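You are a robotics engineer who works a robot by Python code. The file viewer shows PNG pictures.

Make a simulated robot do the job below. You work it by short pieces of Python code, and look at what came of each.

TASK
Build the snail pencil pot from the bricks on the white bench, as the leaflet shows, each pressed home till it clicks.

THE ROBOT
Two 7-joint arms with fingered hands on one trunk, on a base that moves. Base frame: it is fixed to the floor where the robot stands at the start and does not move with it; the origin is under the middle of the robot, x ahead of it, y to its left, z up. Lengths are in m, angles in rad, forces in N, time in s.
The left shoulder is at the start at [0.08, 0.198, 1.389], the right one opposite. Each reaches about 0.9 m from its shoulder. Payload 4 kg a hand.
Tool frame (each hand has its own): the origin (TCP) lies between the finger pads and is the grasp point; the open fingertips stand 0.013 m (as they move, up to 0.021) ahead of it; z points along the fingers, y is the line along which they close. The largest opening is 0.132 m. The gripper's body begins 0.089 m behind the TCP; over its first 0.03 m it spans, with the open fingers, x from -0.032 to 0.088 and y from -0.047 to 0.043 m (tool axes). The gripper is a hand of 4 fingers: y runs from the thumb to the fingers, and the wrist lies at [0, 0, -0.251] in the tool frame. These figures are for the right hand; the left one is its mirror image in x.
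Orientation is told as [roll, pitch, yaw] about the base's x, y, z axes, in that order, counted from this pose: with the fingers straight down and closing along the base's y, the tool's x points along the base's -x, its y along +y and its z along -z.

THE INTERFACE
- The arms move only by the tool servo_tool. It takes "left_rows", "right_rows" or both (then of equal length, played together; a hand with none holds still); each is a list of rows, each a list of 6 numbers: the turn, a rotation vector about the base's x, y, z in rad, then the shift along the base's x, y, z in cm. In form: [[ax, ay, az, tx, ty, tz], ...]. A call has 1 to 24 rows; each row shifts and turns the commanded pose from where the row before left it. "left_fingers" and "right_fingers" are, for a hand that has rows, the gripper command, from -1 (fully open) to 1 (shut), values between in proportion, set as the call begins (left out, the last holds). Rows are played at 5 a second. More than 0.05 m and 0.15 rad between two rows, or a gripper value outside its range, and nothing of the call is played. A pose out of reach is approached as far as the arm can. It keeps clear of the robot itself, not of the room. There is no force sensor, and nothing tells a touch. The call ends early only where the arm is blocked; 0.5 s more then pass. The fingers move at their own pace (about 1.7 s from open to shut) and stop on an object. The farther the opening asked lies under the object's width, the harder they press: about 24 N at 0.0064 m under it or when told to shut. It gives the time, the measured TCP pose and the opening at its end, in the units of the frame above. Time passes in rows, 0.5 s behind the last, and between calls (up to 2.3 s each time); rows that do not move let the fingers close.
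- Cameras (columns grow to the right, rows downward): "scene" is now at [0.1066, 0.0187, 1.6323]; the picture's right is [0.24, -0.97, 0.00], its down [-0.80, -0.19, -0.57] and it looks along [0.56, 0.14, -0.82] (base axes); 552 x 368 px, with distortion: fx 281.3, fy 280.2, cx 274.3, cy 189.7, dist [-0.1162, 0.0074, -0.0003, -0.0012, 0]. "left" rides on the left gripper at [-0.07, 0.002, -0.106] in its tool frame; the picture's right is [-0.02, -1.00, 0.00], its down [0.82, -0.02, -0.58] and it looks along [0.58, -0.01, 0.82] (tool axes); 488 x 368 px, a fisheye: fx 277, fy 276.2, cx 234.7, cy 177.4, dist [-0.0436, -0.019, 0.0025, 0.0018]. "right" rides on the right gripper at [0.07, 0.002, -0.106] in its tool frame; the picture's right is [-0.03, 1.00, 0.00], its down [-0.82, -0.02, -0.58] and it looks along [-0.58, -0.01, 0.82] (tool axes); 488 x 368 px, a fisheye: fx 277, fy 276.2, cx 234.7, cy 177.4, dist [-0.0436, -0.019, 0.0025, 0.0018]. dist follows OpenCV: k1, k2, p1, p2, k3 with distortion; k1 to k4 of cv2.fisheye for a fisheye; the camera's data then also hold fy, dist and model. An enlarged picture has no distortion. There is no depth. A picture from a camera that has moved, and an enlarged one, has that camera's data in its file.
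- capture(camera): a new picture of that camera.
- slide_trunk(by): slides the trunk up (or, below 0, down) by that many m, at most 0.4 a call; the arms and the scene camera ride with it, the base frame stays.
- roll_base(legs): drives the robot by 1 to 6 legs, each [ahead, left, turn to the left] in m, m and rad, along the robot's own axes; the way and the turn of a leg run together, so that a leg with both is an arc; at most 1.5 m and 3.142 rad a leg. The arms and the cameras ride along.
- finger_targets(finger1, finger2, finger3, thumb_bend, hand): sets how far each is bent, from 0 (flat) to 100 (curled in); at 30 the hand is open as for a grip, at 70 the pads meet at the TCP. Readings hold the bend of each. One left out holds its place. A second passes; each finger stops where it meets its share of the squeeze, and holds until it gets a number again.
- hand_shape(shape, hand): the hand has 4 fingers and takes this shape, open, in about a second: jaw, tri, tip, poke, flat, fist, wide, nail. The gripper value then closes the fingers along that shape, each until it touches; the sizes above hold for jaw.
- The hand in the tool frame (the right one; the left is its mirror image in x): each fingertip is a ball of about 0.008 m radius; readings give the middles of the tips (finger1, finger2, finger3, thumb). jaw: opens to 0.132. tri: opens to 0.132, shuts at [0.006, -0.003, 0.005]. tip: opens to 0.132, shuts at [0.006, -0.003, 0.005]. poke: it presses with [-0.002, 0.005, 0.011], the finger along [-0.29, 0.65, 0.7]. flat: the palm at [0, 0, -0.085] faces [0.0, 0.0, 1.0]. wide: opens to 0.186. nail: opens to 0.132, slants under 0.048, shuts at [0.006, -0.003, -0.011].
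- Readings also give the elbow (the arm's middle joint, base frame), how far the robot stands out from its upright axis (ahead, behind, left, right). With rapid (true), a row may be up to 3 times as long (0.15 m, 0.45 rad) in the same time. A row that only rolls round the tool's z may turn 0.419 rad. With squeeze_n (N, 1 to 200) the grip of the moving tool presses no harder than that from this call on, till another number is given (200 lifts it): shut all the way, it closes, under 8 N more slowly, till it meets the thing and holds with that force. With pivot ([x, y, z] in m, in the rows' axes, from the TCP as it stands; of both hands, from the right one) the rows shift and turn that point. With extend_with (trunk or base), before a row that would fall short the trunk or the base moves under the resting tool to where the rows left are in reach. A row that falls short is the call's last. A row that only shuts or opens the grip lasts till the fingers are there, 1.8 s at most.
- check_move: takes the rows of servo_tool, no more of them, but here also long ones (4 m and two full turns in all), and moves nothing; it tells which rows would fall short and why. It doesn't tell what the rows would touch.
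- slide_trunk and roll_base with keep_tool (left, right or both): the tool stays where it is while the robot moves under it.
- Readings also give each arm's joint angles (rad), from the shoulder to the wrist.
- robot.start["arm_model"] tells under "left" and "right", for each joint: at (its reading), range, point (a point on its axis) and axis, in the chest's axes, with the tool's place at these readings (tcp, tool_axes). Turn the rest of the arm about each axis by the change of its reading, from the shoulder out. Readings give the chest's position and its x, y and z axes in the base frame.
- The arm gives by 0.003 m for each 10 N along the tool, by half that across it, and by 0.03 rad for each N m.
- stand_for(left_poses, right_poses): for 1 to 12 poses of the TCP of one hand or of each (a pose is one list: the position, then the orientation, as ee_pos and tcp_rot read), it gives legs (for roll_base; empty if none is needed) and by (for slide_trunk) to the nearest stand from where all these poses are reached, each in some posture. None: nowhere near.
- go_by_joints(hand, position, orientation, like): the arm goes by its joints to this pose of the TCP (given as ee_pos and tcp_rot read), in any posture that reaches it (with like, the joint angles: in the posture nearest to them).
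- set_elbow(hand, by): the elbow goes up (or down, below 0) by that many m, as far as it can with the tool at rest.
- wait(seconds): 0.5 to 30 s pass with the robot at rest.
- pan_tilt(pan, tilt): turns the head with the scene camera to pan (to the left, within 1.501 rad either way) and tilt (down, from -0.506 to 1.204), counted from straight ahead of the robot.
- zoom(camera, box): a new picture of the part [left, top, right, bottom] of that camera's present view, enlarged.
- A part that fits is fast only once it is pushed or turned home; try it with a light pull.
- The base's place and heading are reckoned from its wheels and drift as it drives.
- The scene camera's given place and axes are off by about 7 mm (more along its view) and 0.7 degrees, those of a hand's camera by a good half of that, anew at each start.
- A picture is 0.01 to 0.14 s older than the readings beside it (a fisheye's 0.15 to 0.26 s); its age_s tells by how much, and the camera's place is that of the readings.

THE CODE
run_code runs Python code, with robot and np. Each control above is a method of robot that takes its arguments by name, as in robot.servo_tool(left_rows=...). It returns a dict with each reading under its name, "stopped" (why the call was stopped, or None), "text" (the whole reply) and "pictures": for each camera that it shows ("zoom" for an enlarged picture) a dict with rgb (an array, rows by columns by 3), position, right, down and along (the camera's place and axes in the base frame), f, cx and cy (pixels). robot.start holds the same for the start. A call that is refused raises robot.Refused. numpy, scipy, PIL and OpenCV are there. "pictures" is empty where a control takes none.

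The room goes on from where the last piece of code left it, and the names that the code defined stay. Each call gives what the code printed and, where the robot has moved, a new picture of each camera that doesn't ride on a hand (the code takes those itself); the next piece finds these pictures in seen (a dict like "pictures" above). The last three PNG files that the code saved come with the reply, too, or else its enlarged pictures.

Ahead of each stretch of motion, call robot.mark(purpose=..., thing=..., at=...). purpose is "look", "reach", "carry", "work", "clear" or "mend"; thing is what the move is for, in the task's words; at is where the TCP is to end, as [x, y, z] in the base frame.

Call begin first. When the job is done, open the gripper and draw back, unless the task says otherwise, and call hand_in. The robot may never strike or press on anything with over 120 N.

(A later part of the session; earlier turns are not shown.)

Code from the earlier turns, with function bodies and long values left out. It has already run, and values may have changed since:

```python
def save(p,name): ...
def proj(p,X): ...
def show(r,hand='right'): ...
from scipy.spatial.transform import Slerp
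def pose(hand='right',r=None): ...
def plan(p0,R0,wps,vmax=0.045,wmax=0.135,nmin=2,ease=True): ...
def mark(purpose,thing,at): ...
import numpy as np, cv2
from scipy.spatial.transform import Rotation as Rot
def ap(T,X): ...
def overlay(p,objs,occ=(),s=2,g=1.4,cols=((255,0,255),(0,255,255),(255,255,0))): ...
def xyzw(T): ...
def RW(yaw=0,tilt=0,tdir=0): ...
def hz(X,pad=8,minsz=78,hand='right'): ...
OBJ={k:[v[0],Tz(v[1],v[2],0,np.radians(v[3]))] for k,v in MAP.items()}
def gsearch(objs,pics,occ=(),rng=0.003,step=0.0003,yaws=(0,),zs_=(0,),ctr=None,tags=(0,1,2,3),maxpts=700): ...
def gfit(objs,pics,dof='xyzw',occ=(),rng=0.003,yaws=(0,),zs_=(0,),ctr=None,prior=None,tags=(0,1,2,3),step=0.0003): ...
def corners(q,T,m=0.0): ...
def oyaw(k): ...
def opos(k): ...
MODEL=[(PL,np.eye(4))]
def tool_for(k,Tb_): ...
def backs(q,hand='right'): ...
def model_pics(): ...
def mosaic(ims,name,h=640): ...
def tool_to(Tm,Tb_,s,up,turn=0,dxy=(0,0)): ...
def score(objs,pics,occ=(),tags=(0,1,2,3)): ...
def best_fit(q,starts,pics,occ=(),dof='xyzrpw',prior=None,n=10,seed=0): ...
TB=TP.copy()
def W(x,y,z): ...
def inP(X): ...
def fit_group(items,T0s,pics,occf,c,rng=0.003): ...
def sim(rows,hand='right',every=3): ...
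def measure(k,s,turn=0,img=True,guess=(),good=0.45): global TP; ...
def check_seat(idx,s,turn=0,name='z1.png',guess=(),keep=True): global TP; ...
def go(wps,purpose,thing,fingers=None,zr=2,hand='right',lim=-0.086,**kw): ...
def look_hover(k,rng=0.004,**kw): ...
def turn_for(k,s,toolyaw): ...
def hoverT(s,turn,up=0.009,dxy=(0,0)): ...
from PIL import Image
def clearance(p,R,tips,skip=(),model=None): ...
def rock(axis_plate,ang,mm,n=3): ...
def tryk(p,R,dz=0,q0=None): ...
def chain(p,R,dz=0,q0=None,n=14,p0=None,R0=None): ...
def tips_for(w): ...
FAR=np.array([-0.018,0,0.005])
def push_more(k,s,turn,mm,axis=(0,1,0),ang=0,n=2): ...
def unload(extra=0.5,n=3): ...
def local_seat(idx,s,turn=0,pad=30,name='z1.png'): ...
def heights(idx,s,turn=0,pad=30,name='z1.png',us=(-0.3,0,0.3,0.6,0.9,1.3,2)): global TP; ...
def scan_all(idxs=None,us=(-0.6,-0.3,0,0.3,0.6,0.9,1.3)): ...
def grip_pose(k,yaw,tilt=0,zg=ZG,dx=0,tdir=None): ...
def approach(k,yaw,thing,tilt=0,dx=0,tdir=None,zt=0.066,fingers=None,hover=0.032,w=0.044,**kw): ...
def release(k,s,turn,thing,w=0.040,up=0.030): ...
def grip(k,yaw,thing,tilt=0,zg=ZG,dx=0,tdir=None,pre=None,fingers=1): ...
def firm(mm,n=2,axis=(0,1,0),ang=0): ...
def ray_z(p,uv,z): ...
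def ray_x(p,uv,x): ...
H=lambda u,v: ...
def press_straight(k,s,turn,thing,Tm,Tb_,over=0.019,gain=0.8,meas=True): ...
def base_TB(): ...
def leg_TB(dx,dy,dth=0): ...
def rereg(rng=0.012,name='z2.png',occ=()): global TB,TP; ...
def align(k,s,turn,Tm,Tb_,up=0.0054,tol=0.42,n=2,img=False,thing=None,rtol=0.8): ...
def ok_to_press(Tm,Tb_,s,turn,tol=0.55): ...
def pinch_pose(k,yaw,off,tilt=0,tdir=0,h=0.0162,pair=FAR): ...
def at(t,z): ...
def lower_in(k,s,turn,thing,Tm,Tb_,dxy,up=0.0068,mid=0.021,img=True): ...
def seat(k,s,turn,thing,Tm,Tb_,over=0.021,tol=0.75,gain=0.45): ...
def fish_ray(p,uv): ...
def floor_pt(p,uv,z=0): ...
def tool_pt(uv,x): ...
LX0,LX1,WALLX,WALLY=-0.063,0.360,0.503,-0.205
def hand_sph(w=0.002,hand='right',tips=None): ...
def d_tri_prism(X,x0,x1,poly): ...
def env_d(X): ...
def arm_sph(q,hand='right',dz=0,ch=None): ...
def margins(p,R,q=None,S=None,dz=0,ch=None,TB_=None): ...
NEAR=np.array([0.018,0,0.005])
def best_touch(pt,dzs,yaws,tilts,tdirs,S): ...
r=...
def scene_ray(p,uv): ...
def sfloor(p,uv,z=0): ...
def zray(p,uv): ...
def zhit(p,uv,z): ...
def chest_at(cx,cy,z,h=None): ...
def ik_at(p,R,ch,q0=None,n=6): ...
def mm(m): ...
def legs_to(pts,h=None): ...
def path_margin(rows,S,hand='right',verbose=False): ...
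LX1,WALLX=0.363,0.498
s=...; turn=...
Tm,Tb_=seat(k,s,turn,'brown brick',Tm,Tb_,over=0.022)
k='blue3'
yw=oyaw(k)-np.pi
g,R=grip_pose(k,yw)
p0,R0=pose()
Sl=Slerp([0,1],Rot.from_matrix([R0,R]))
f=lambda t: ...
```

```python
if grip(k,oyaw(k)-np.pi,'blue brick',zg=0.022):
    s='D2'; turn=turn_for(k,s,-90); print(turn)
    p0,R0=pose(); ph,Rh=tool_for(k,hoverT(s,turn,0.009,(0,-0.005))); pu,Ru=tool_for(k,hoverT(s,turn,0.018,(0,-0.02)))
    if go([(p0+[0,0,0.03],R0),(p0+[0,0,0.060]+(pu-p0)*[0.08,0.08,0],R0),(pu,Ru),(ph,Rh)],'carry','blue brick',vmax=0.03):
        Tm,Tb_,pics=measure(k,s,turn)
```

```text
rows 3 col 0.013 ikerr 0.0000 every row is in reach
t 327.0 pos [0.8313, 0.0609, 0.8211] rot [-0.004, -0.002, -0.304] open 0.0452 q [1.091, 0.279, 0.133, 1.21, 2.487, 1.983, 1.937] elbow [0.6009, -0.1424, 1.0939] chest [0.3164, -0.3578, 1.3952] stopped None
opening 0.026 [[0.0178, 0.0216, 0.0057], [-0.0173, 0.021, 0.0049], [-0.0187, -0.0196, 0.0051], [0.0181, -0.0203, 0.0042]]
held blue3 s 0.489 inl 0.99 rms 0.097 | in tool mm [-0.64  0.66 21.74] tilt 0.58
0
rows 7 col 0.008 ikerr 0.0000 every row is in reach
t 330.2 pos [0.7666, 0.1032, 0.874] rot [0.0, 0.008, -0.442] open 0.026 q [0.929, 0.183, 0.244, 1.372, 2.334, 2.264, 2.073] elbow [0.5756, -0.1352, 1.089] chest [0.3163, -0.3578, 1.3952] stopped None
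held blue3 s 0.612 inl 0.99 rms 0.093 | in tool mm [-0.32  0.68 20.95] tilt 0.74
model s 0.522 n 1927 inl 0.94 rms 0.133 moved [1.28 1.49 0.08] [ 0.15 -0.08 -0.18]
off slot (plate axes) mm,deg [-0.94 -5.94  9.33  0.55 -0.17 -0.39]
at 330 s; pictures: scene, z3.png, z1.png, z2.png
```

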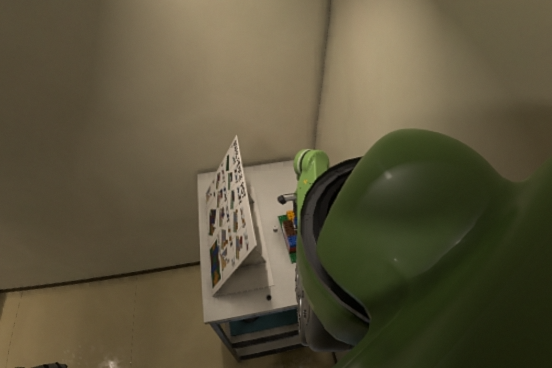

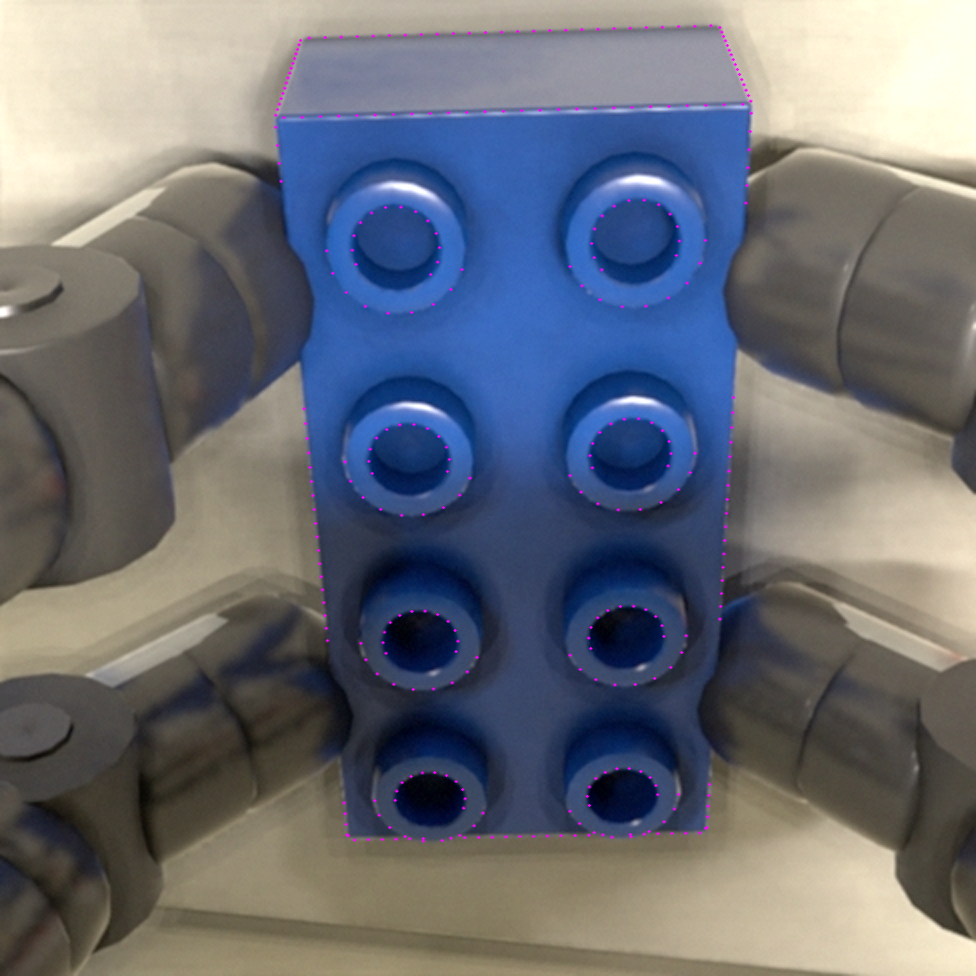

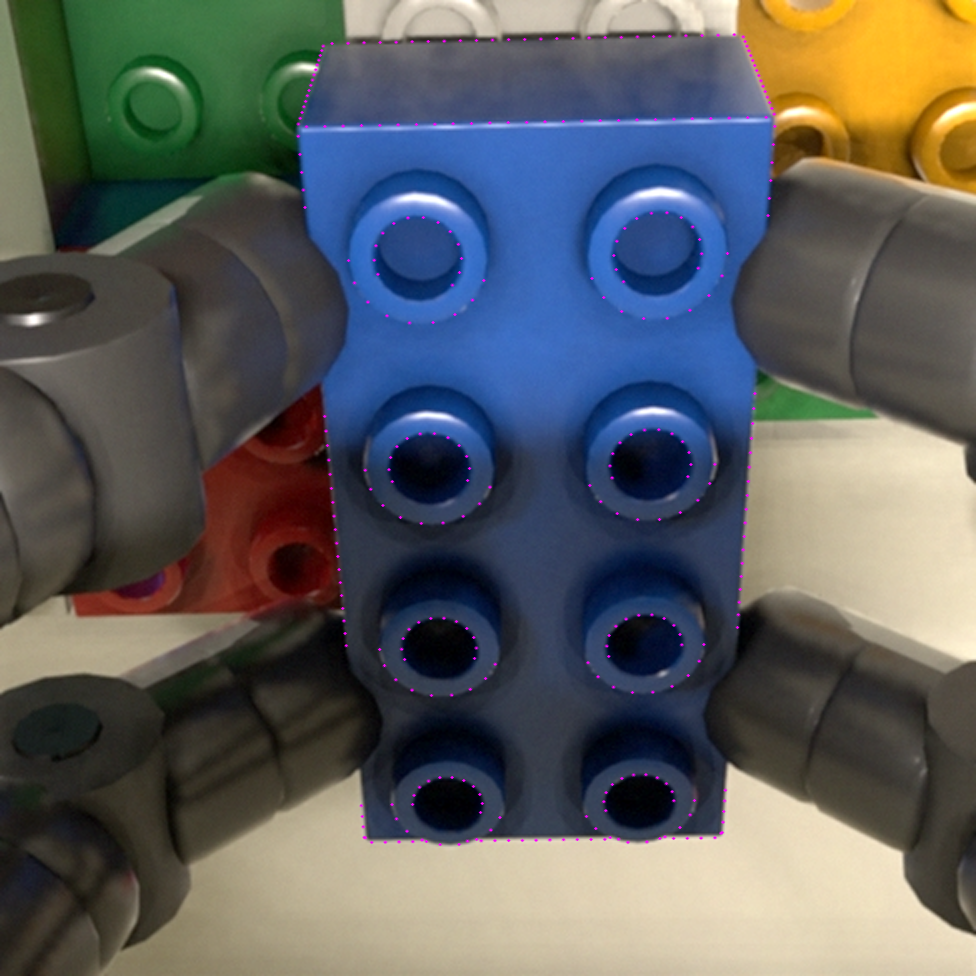

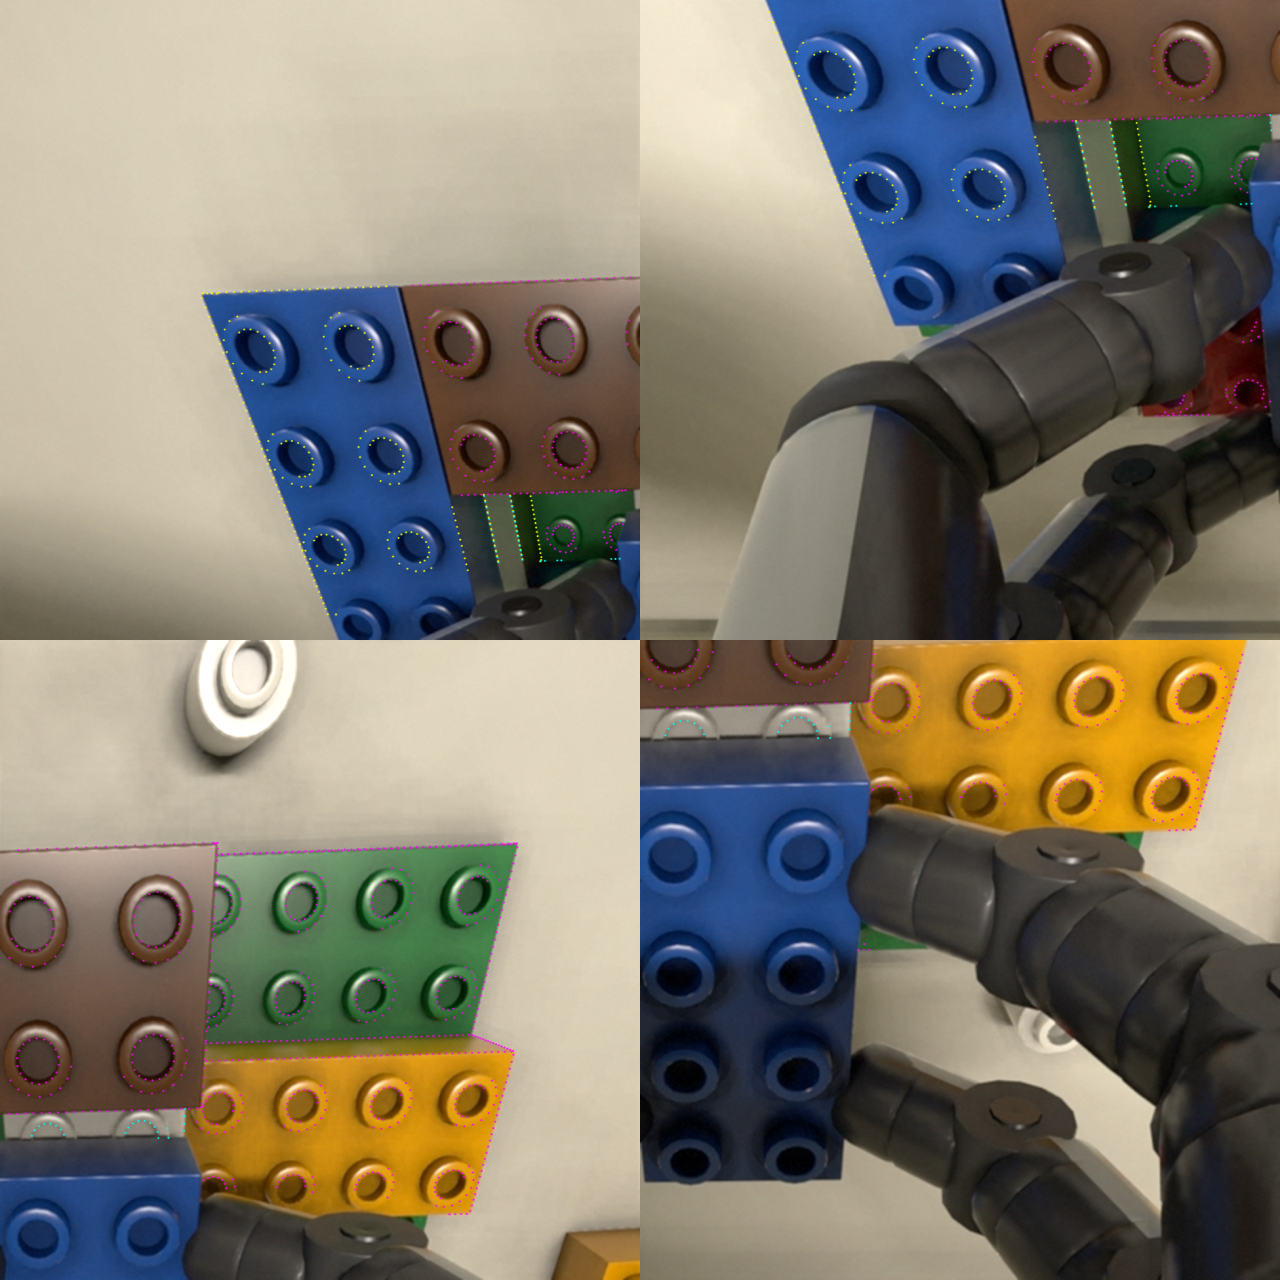

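```python
import inspect
mark('carry','blue brick',tool_to(Tm,Tb_,s,0.0054,turn,(0,0))[0])
Tm,Tb_=seat(k,s,turn,'blue brick',Tm,Tb_,over=0.022)
```

```text
held blue3 s 0.595 inl 0.99 rms 0.092 | in tool mm [-0.19  0.58 20.83] tilt 1.05
model s 0.490 n 2298 inl 0.87 rms 0.133 moved [ 0.53 -1.9   0.5 ] [-0.17  0.05  0.25]
off slot (plate axes) mm,deg [-0.4   0.48  5.06  1.17  0.26 -0.4 ]
t 333.2 pos [0.7634, 0.1073, 0.862] rot [0.01, 0.004, -0.442] open 0.0282 q [0.916, 0.209, 0.201, 1.342, 2.391, 2.173, 2.145] elbow [0.5782, -0.1331, 1.0943] chest [0.3102, -0.3655, 1.3955] stopped None
load about 63 N [[0.0171, 0.0202, 0.0039], [-0.0185, 0.0209, 0.0038], [-0.0174, -0.0205, 0.0038], [0.0179, -0.0202, 0.0041]]
held blue3 s 0.633 inl 1.0 rms 0.096 | in tool mm [-0.13 -0.07 18.67] tilt 0.85
model s 0.492 n 2171 inl 0.87 rms 0.14 moved [ 0.24  0.25 -0.8 ] [-0.09  0.17 -0.39]
off slot (plate axes) mm,deg [-0.08  0.27  0.47  0.56  0.54 -0.  ]
  on studs: score 0.628 corner gaps mm [(32, -48, np.float64(0.03)), (0, -48, np.float64(0.24)), (32, 16, np.float64(0.34)), (0, 16, np.float64(0.54))]
at 333 s; pictures: scene, z1.png, z2.png
```

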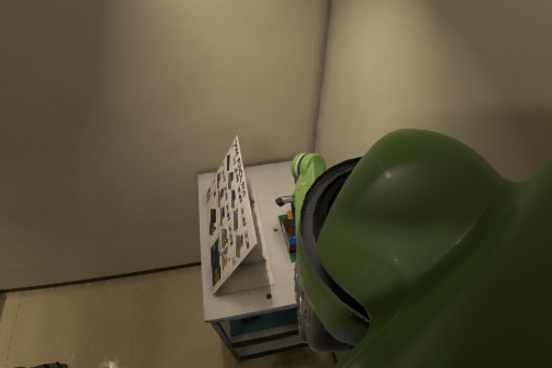

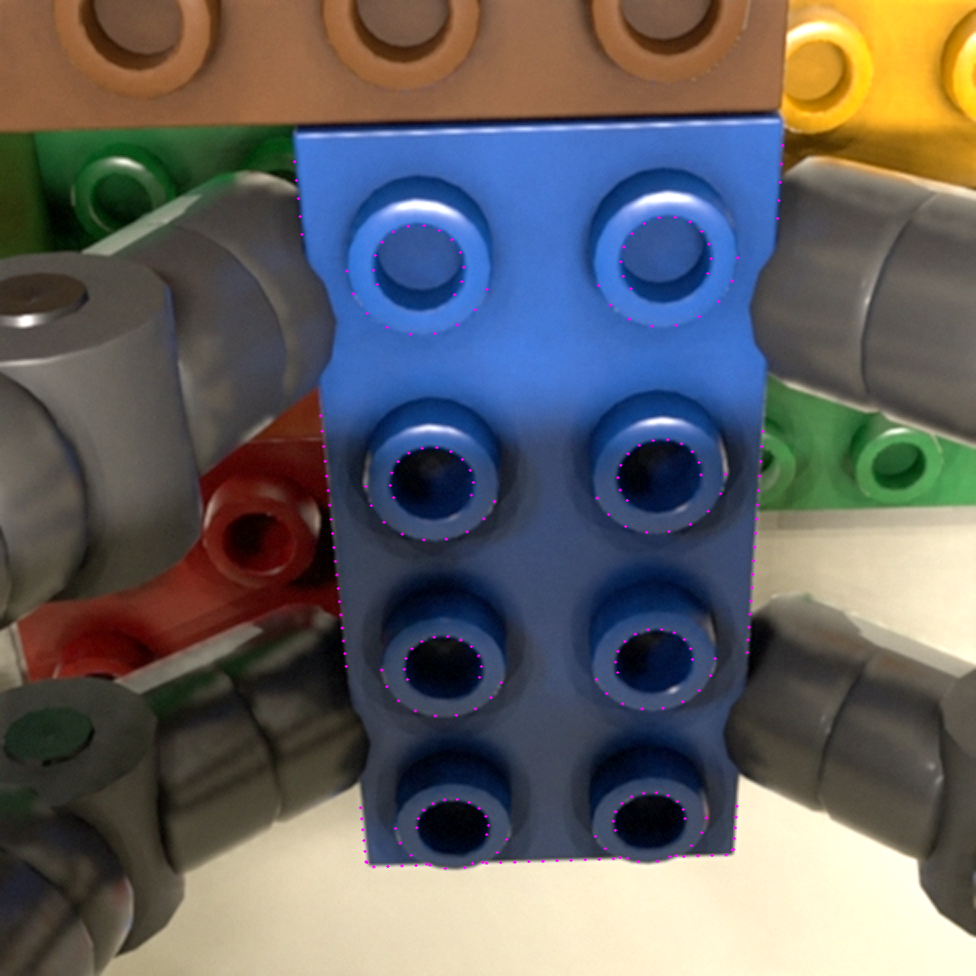

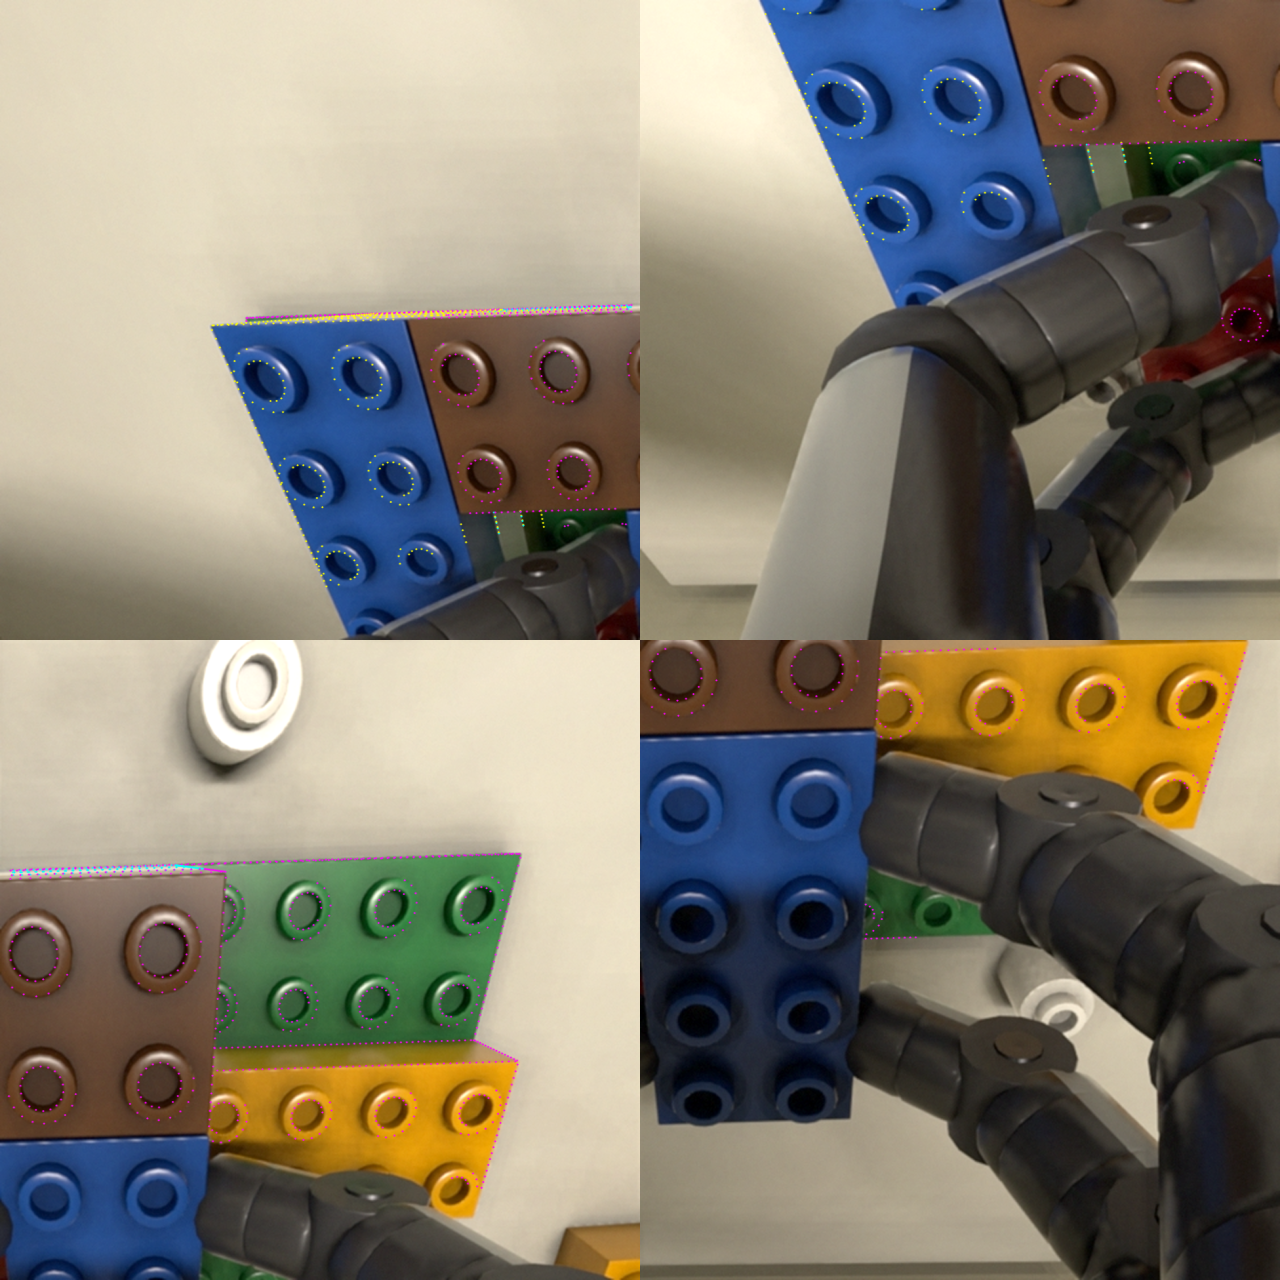

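```python
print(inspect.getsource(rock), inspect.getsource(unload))
mark('work','blue brick',pose()[0])
Tm,Tb_=push_more(k,s,turn,2.2,axis=(-0.85,-0.5,0),ang=0.016,n=2)
```

```text
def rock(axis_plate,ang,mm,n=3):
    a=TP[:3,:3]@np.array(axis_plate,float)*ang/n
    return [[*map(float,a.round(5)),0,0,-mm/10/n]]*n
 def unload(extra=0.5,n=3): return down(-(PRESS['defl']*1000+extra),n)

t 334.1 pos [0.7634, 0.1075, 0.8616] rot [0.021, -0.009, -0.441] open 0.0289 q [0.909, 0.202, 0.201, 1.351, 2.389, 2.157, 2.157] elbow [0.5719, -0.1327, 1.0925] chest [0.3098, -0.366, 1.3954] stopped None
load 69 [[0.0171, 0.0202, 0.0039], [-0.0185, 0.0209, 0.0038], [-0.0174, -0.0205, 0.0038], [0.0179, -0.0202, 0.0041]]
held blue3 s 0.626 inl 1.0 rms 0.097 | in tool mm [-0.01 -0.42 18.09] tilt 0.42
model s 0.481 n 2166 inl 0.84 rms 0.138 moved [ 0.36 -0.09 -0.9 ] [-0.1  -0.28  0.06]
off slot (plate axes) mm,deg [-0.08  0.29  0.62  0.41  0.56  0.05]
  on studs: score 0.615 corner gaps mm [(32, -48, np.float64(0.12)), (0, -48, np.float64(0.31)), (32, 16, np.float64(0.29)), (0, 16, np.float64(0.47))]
at 334 s; pictures: scene, z1.png, z2.png
```

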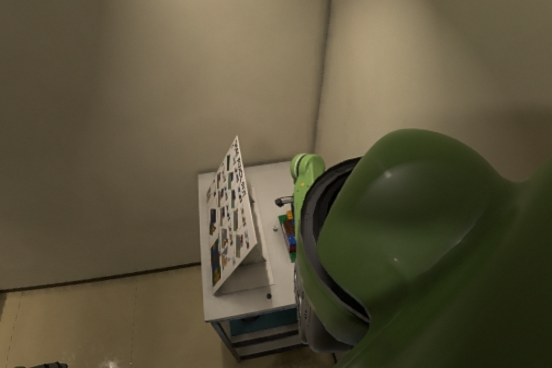

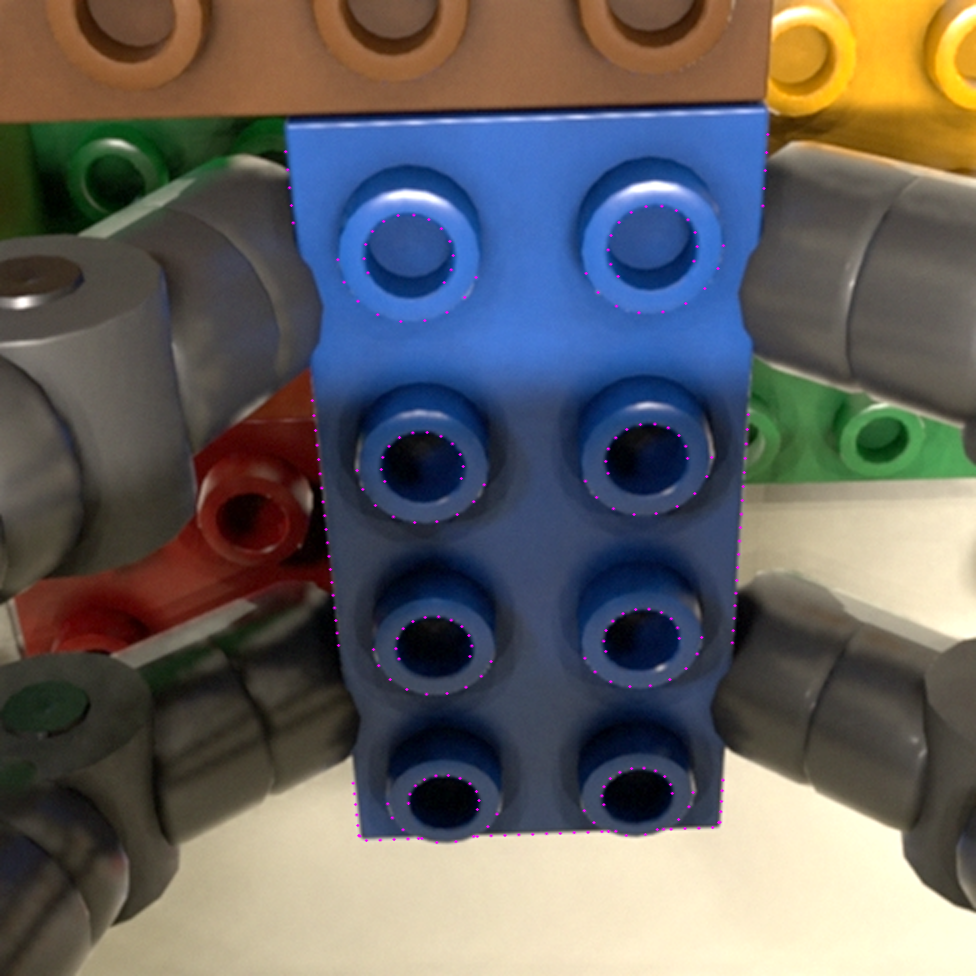

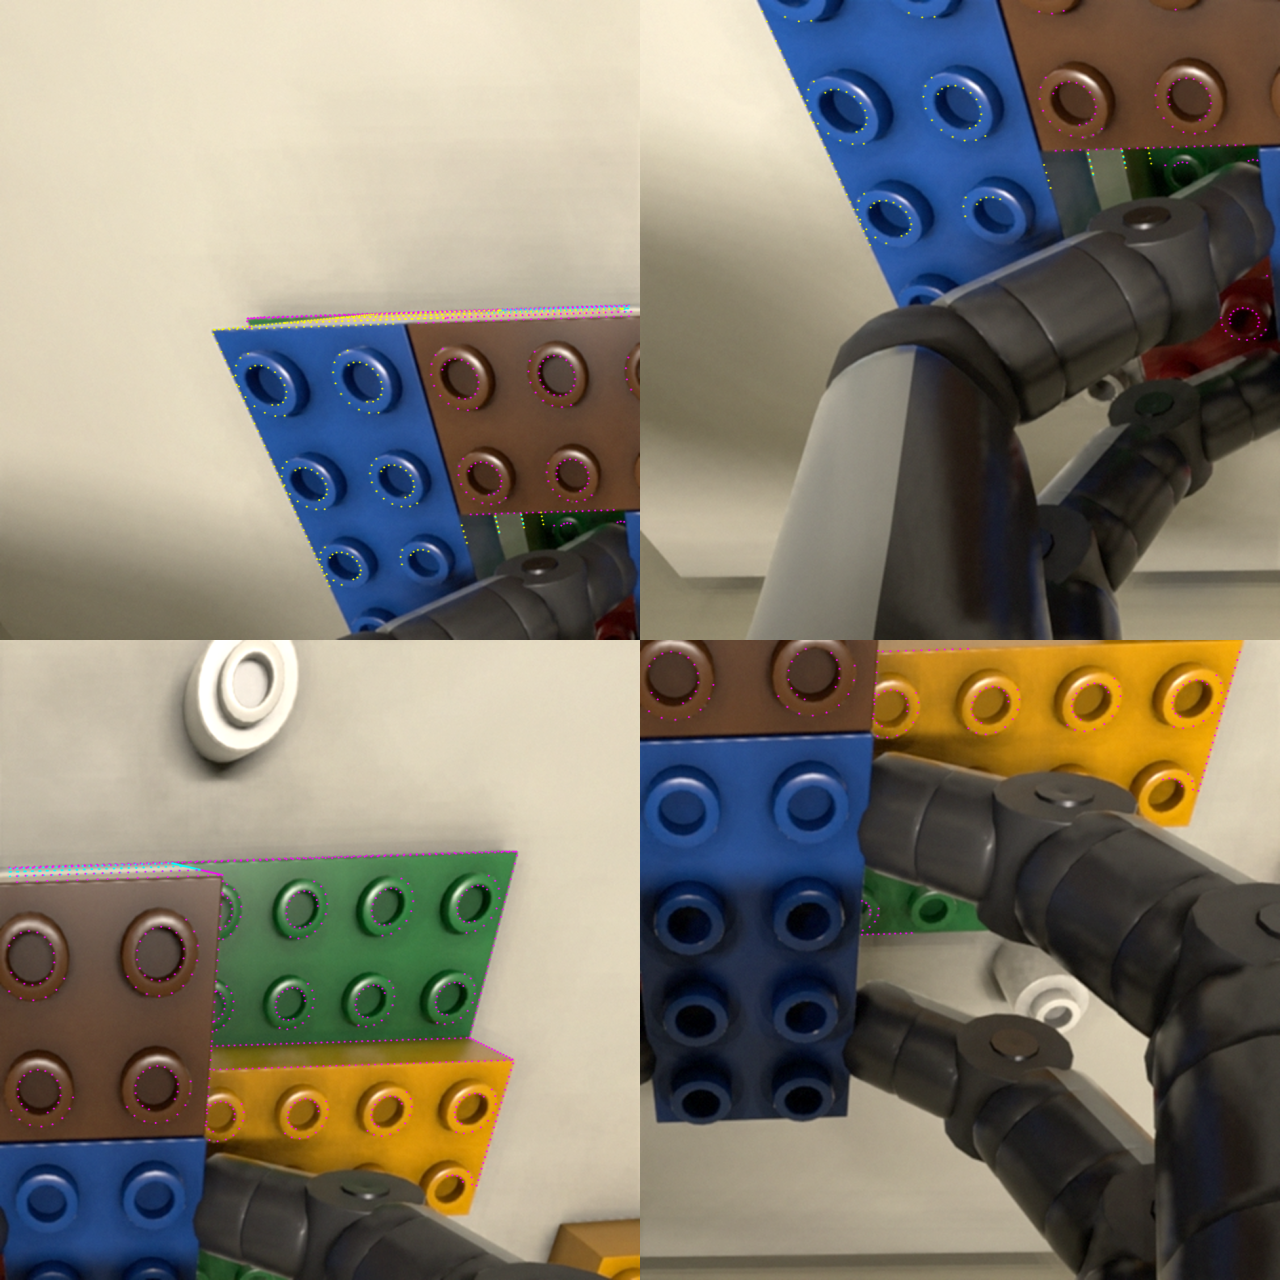

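```python
release(k,s,turn,'blue brick',w=0.044,up=0.03)
T1,T,pics=check_seat(-1,s,turn)
scan_all([len(MODEL)-3,len(MODEL)-2,len(MODEL)-1])
```

```text
tips y [ 0.0308  0.0298 -0.0291 -0.0299]
t 337.3 pos [0.7633, 0.1069, 0.8944] rot [0.007, -0.005, -0.441] open 0.0445 q [0.908, 0.161, 0.291, 1.405, 2.269, 2.344, 2.04] elbow [0.5699, -0.1324, 1.0956] chest [0.316, -0.3586, 1.3945] stopped None
[ 0.1115 -0.0322  0.0953]
seat D2 [-0.13  0.51  0.59  0.88  0.56 -0.14] | score 0.621 nominal 0.606 | model 0.495 0.9 0.132 [ 0.39 -0.04  2.16] [-0.15 -0.07  0.11]
  on studs: score 0.618 corner gaps mm [(32, -48, np.float64(-0.44)), (0, -48, np.float64(-0.33)), (32, 16, np.float64(0.04)), (0, 16, np.float64(0.16))]
A2 peak -0.03 mm [0.517 0.547 0.557 0.542 0.503 0.446 0.365]
B2 peak 0.35 mm [0.462 0.474 0.48  0.483 0.482 0.474 0.453]
D2 peak 0.15 mm [0.521 0.559 0.581 0.58  0.557 0.514 0.459]
at 337 s; pictures: scene, z1.png
```

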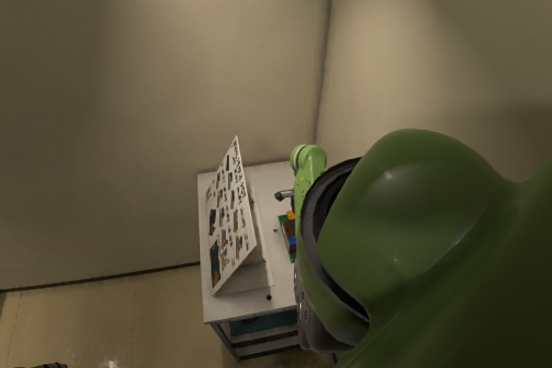

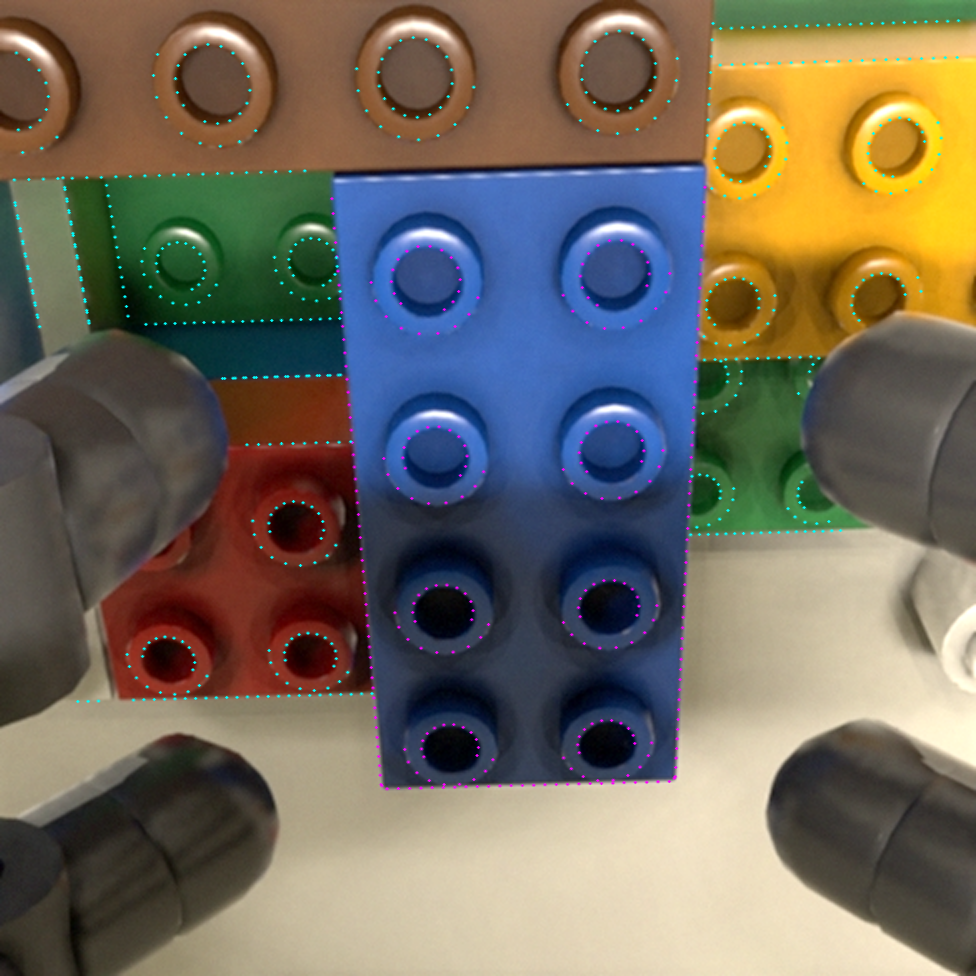

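```python
print(base_TB(), {k_:np.round(xyzw(np.linalg.inv(TB)@v[1]),4).tolist() for k_,v in OBJ.items()})
```

```text
(np.float64(-0.508287229034994), np.float64(0.1579492540274251), np.float64(0.6949557953505243)) {'orange2': [-0.2673, 0.2076, -0.7973, -1.2062], 'o22': [-0.2688, 0.3582, -0.7991, -1.0489], 'dot2': [-0.3275, 0.3227, -0.7991, -1.11], 'round1': [-0.31, 0.4122, -0.7991, -1.11], 'round2': [-0.2134, 0.5095, -0.7991, -1.11], 'dot1': [-0.2566, 0.7478, -0.7991, -1.11], 'brown4': [0.025, 0.3141, -0.7991, 0.7247]}
at 337 s; pictures: none, as the robot has not moved
```

```python
print({k_:np.round(xyzw(v[1]),4).tolist() for k_,v in OBJ.items()}, FAR, NEAR)
```

```text
{'orange2': [0.3801, -0.1257, 0.0018, -0.0962], 'o22': [0.2445, -0.0602, 0.0, 0.0611], 'dot2': [0.2503, -0.1285, 0.0, 0.0], 'round1': [0.1779, -0.073, 0.0, -0.0], 'round2': [0.1337, 0.0567, 0.0, 0.0], 'dot1': [-0.099, 0.124, 0.0, 0.0], 'brown4': [0.4147, 0.1834, 0.0, 1.8348]} [-0.018  0.     0.005] [0.018 0.    0.005]
at 337 s; pictures: none, as the robot has not moved
```

```python
local_seat(-1,s,turn,name=None)
b=base_TB(); ptr=W(b[0]+0.495,b[1]-0.145,0.125); Rtr=RW(np.radians(-10))
rows=plan(*pose(),[(ptr,Rtr)]); sim(rows)
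print(path_margin(rows,hand_sph(0.044)))
print(inP(pose('left')[0])-[b[0],b[1],0])
```

```text
local model 0.481 0.95 0.117 [0.01 0.08 2.41] [-0.08 -0.07 -0.01]
  on studs: score 0.599 corner gaps mm [(32, -48, np.float64(-0.66)), (0, -48, np.float64(-0.51)), (32, 16, np.float64(-0.06)), (0, 16, np.float64(0.1))]
  by height [(-0.3, 0.583), (0, 0.589), (0.3, 0.576), (0.6, 0.538), (0.9, 0.487), (1.3, 0.425)]
0 [ 0.105 -0.03   0.097] wrist [ 0.103 -0.029  0.348] [0.9  0.13 0.32 1.42 2.25 2.37 1.95] 0.0 0.0 col 0.004
3 [ 0.067 -0.016  0.106] wrist [ 0.066 -0.016  0.357] [ 0.89 -0.05  0.45  1.51  2.18  2.46  1.48] 0.0 0.0 col -0.015
6 [ 0.028 -0.002  0.115] wrist [ 0.027 -0.002  0.366] [ 0.87 -0.24  0.6   1.58  2.13  2.53  1.02] 0.0 0.0 col -0.036
9 [-0.008  0.011  0.124] wrist [-0.008  0.011  0.375] [ 0.85 -0.43  0.74  1.64  2.11  2.56  0.62] 0.0 0.0 col -0.056
10 [-0.013  0.013  0.125] wrist [-0.013  0.013  0.376] [ 0.85 -0.45  0.76  1.65  2.11  2.56  0.56] 0.0 0.0 col -0.059
(58.4, 8, {'board': (81.0, 59), 'gusset': (58.4, 8), 'wall': (144.6, 32), 'bench': (108.4, 36)})
[0.2059 0.5179 0.1527]
at 337 s; pictures: 1042_zoom.png
```

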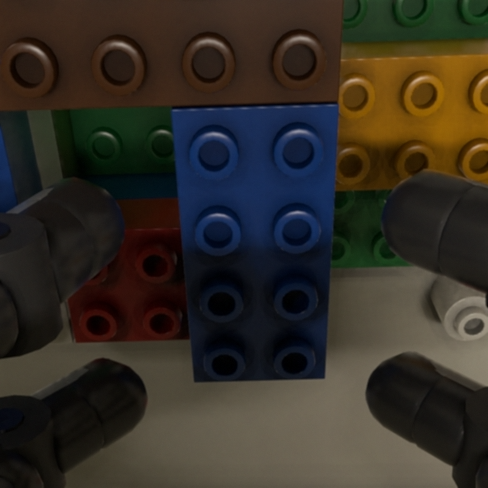

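```python
def trip_margin(p,R,q,pts,S,n=24):
    b=np.array(base_TB()[:2]); X=np.vstack([np.c_[p+S[:,:3]@R.T,S[:,3]],arm_sph(q)]); Y0=ap(np.linalg.inv(TB),X[:,:3]); cur=b; out=[]
    for pt_ in pts:
        w=(9,)
        for u in np.linspace(0,1,n):
            d=cur+(np.array(pt_)-cur)*u-b; Y=Y0+[d[0],d[1],0]
            for nme,dd in env_d(Y).items():
                dd=dd-X[:,3]
                if dd.min()<w[0]: w=(round(float(dd.min()),4),nme,round(u,2),int(dd.argmin()))
        out.append(w); cur=np.array(pt_)
    return out
q_,e1,e2=chain(ptr,Rtr)
WAY=[(-0.650,0.185),(-0.655,0.415),(-0.10,0.69)]
print(trip_margin(ptr,Rtr,q_,WAY,hand_sph(0.044)))
print(trip_margin(ptr,Rtr,q_,[(-0.650,0.185),(-0.650,0.43),(-0.10,0.69)],hand_sph(0.044)))
```

```text
[(0.0582, 'gusset', np.float64(0.04), 20), (0.053, 'board', np.float64(0.35), 56), (0.0289, 'board', np.float64(0.13), 28)]
[(0.0582, 'gusset', np.float64(0.04), 20), (0.0512, 'board', np.float64(0.35), 56), (0.0386, 'board', np.float64(0.13), 28)]
at 337 s; pictures: none, as the robot has not moved
```

```python
ok=go([(ptr,Rtr)],'reach','brown brick',zr=0)
if ok:
    WAY=[(-0.650,0.185),(-0.653,0.42),(-0.10,0.69)]
    mark('reach','brown brick',W(0.395,0.545,0.125))
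    last=robot.roll_base(legs=legs_to(WAY)); show(last); print(base_TB(),inP(pose()[0]))
```

```text
rows 11 col -0.059 ikerr 0.0000 every row is in reach
t 340.0 pos [0.6655, 0.0143, 0.9228] rot [0.003, 0.003, 0.937] open 0.0445 q [0.853, -0.44, 0.726, 1.672, 2.107, 2.567, 0.548] elbow [0.4945, -0.2276, 1.0898] chest [0.3156, -0.3587, 1.3959] stopped None
t 346.4 pos [0.3727, 0.6153, 0.9226] rot [0.003, 0.002, 0.941] open 0.0445 q [0.857, -0.442, 0.728, 1.672, 2.105, 2.571, 0.546] elbow [0.2015, 0.3762, 1.0923] chest [0.0236, 0.2417, 1.3951] stopped None
(np.float64(-0.09843617074181463), np.float64(0.6909614115022438), np.float64(0.7029557953505243)) [0.3932 0.5437 0.1235]
at 346 s; pictures: scene
```

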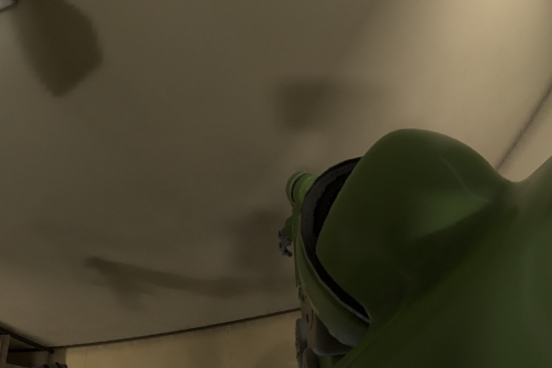

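```python
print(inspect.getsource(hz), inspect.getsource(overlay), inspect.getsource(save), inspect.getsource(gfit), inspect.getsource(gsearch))
r=robot.capture(camera='right'); pic=r['pictures']['right']
from PIL import Image
Image.fromarray(np.clip(pic['rgb'].astype(float)*1.6,0,255).astype('uint8')).resize((976,736),Image.LANCZOS).save('a.png')
print(LX0,LX1,WALLX,WALLY)
```

```text
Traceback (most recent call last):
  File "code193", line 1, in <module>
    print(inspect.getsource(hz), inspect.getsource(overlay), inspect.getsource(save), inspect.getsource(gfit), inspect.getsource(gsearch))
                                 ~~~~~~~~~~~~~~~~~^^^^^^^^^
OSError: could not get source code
at 346 s; pictures: none, as the robot has not moved
```

```python
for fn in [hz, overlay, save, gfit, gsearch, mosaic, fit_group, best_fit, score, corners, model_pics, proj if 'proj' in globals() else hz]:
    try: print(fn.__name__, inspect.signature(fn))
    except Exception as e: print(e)
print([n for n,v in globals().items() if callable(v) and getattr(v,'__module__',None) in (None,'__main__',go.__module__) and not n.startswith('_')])
r=robot.capture(camera='right'); pic=r['pictures']['right']
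from PIL import Image
Image.fromarray(np.clip(pic['rgb'].astype(float)*1.6,0,255).astype('uint8')).resize((976,736),Image.LANCZOS).save('a.png')
print(LX0,LX1,WALLX,WALLY)
```

```text
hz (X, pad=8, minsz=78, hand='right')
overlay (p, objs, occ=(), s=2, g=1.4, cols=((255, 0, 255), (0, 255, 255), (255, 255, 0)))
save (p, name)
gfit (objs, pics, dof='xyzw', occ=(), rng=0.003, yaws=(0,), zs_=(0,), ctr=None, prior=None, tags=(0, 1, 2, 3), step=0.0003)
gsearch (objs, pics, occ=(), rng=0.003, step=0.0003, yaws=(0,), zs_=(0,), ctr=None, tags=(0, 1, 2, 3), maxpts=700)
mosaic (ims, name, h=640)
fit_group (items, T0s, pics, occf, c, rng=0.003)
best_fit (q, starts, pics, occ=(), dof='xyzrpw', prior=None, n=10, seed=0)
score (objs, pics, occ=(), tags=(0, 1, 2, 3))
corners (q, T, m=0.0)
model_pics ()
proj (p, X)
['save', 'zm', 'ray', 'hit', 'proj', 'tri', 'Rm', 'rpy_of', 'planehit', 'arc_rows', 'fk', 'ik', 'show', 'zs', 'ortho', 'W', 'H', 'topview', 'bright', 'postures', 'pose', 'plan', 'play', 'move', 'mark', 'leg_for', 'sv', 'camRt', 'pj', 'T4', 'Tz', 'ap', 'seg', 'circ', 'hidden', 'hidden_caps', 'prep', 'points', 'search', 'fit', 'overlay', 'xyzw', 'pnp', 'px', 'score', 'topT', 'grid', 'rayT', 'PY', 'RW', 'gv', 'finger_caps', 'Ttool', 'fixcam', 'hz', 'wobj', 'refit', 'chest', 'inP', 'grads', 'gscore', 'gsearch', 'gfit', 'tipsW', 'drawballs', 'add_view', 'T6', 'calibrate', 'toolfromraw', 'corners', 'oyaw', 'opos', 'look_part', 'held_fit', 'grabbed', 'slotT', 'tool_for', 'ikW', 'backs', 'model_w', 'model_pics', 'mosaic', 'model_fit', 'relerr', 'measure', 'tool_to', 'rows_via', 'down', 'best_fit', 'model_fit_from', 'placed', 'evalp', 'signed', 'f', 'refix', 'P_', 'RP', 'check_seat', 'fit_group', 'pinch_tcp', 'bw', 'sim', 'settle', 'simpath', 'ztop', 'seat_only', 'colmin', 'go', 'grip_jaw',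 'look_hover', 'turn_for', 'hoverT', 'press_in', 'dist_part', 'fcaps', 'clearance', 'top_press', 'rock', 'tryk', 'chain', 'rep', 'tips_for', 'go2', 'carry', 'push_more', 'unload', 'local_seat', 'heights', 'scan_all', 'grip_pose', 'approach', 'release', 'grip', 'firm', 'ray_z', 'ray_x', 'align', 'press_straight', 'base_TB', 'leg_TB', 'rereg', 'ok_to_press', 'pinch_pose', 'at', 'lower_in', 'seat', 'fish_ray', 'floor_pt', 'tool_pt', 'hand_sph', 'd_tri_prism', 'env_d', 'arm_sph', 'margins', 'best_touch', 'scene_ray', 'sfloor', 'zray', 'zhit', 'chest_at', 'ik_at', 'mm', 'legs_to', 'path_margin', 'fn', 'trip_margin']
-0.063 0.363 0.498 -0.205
at 346 s; pictures: a.png
```

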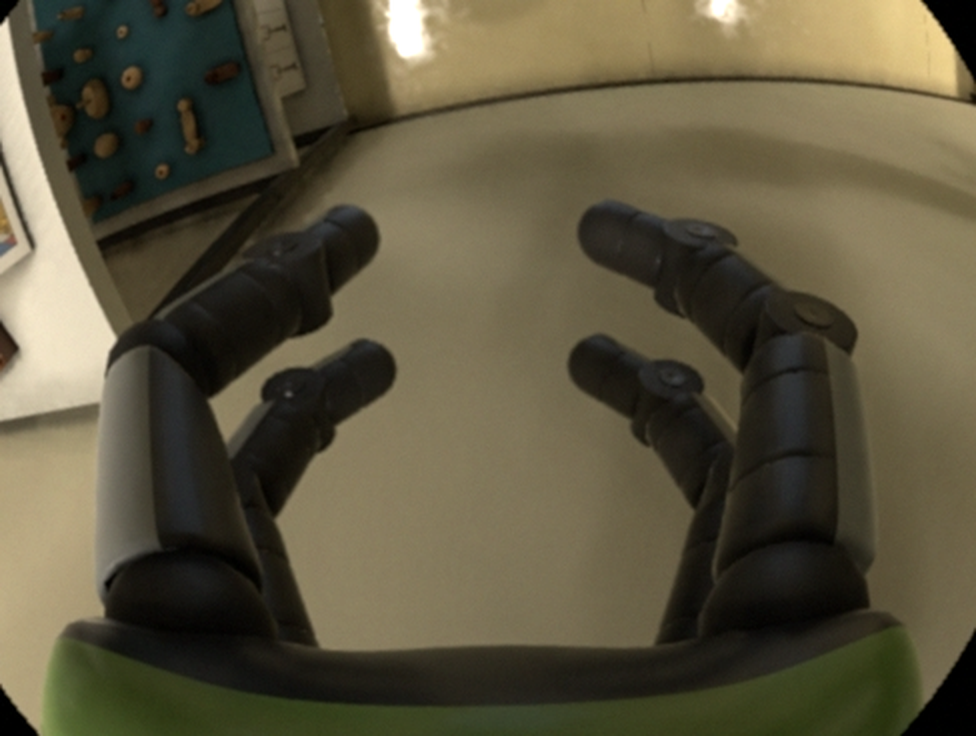

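```python
k='brown4'; S44=hand_sph(0.044); S28=hand_sph(0.028)
o=opos(k); print(o,np.degrees(oyaw(k)))
def gp(yawd,lean,off=0.0125,h=0.0165,up=0.0):
    yw=np.radians(yawd); o=opos(k); by=oyaw(k)-np.pi
    R=RW(yw,np.radians(lean),yw-np.pi/2)
    return W(o[0]+off*np.cos(by),o[1]+off*np.sin(by),o[2]+h+up)-R@FAR,R
for yawd in(-75,-80,-85):
  for lean in (0,3,5,7):
    p_,R_=gp(yawd,lean); q_,e1,e2=chain(p_,R_); 
    print(yawd,lean,inP(p_).round(4),inP(p_-R_[:,2]*0.251).round(3),q_.round(2),round(e1,4),'col %.3f'%backs(q_,'right')[2],margins(p_,R_,q_,S44)['board'],margins(p_,R_,q_,S44)['wall'])
```

```text
[0.4147 0.1834 0.    ] 105.12488183656026
-75 0 [0.4133 0.1887 0.0215] [0.413 0.189 0.272] [1.6  0.54 0.1  0.84 2.59 1.78 1.43] 0.0 col 0.012 (-0.8, 57) (17.0, 20)
-75 3 [0.4135 0.1888 0.0215] [0.426 0.192 0.272] [1.57 0.57 0.08 0.81 2.54 1.79 1.46] 0.0 col 0.013 (5.1, 57) (13.8, 67)
-75 5 [0.4137 0.1888 0.0215] [0.435 0.195 0.272] [1.56 0.59 0.07 0.78 2.51 1.79 1.48] 0.0 col 0.013 (9.3, 57) (5.2, 67)
-75 7 [0.4139 0.1889 0.0215] [0.443 0.197 0.271] [1.54 0.62 0.05 0.75 2.48 1.79 1.5 ] 0.0 col 0.014 (13.5, 51) (-3.4, 67)
-80 0 [0.4148 0.1891 0.0215] [0.415 0.189 0.272] [1.59 0.54 0.09 0.84 2.59 1.78 1.52] 0.0 col 0.012 (0.8, 57) (16.0, 20)
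-80 3 [0.4151 0.1891 0.0215] [0.428 0.191 0.272] [1.57 0.58 0.07 0.8  2.54 1.78 1.55] 0.0 col 0.013 (7.3, 57) (12.0, 67)
-80 5 [0.4152 0.1892 0.0215] [0.437 0.193 0.272] [1.56 0.61 0.05 0.77 2.51 1.79 1.57] 0.0 col 0.014 (11.8, 57) (3.2, 67)
-80 7 [0.4154 0.1892 0.0215] [0.446 0.194 0.271] [1.54 0.65 0.04 0.73 2.48 1.78 1.59] 0.0 col 0.014 (15.4, 51) (-5.5, 67)
-85 0 [0.4164 0.1893 0.0215] [0.416 0.189 0.272] [1.59 0.55 0.08 0.84 2.59 1.78 1.61] 0.0 col 0.012 (3.1, 57) (15.4, 20)
-85 3 [0.4166 0.1893 0.0215] [0.43  0.19  0.272] [1.57 0.6  0.06 0.79 2.54 1.78 1.64] 0.0 col 0.013 (9.9, 57) (10.3, 67)
-85 5 [0.4168 0.1893 0.0215] [0.439 0.191 0.272] [1.56 0.63 0.04 0.75 2.52 1.78 1.65] 0.0 col 0.014 (14.1, 51) (1.4, 67)
-85 7 [0.417  0.1893 0.0215] [0.447 0.192 0.271] [1.54 0.67 0.02 0.71 2.49 1.78 1.67] 0.0 col 0.014 (17.6, 51) (-7.5, 67)
at 346 s; pictures: none, as the robot has not moved
```

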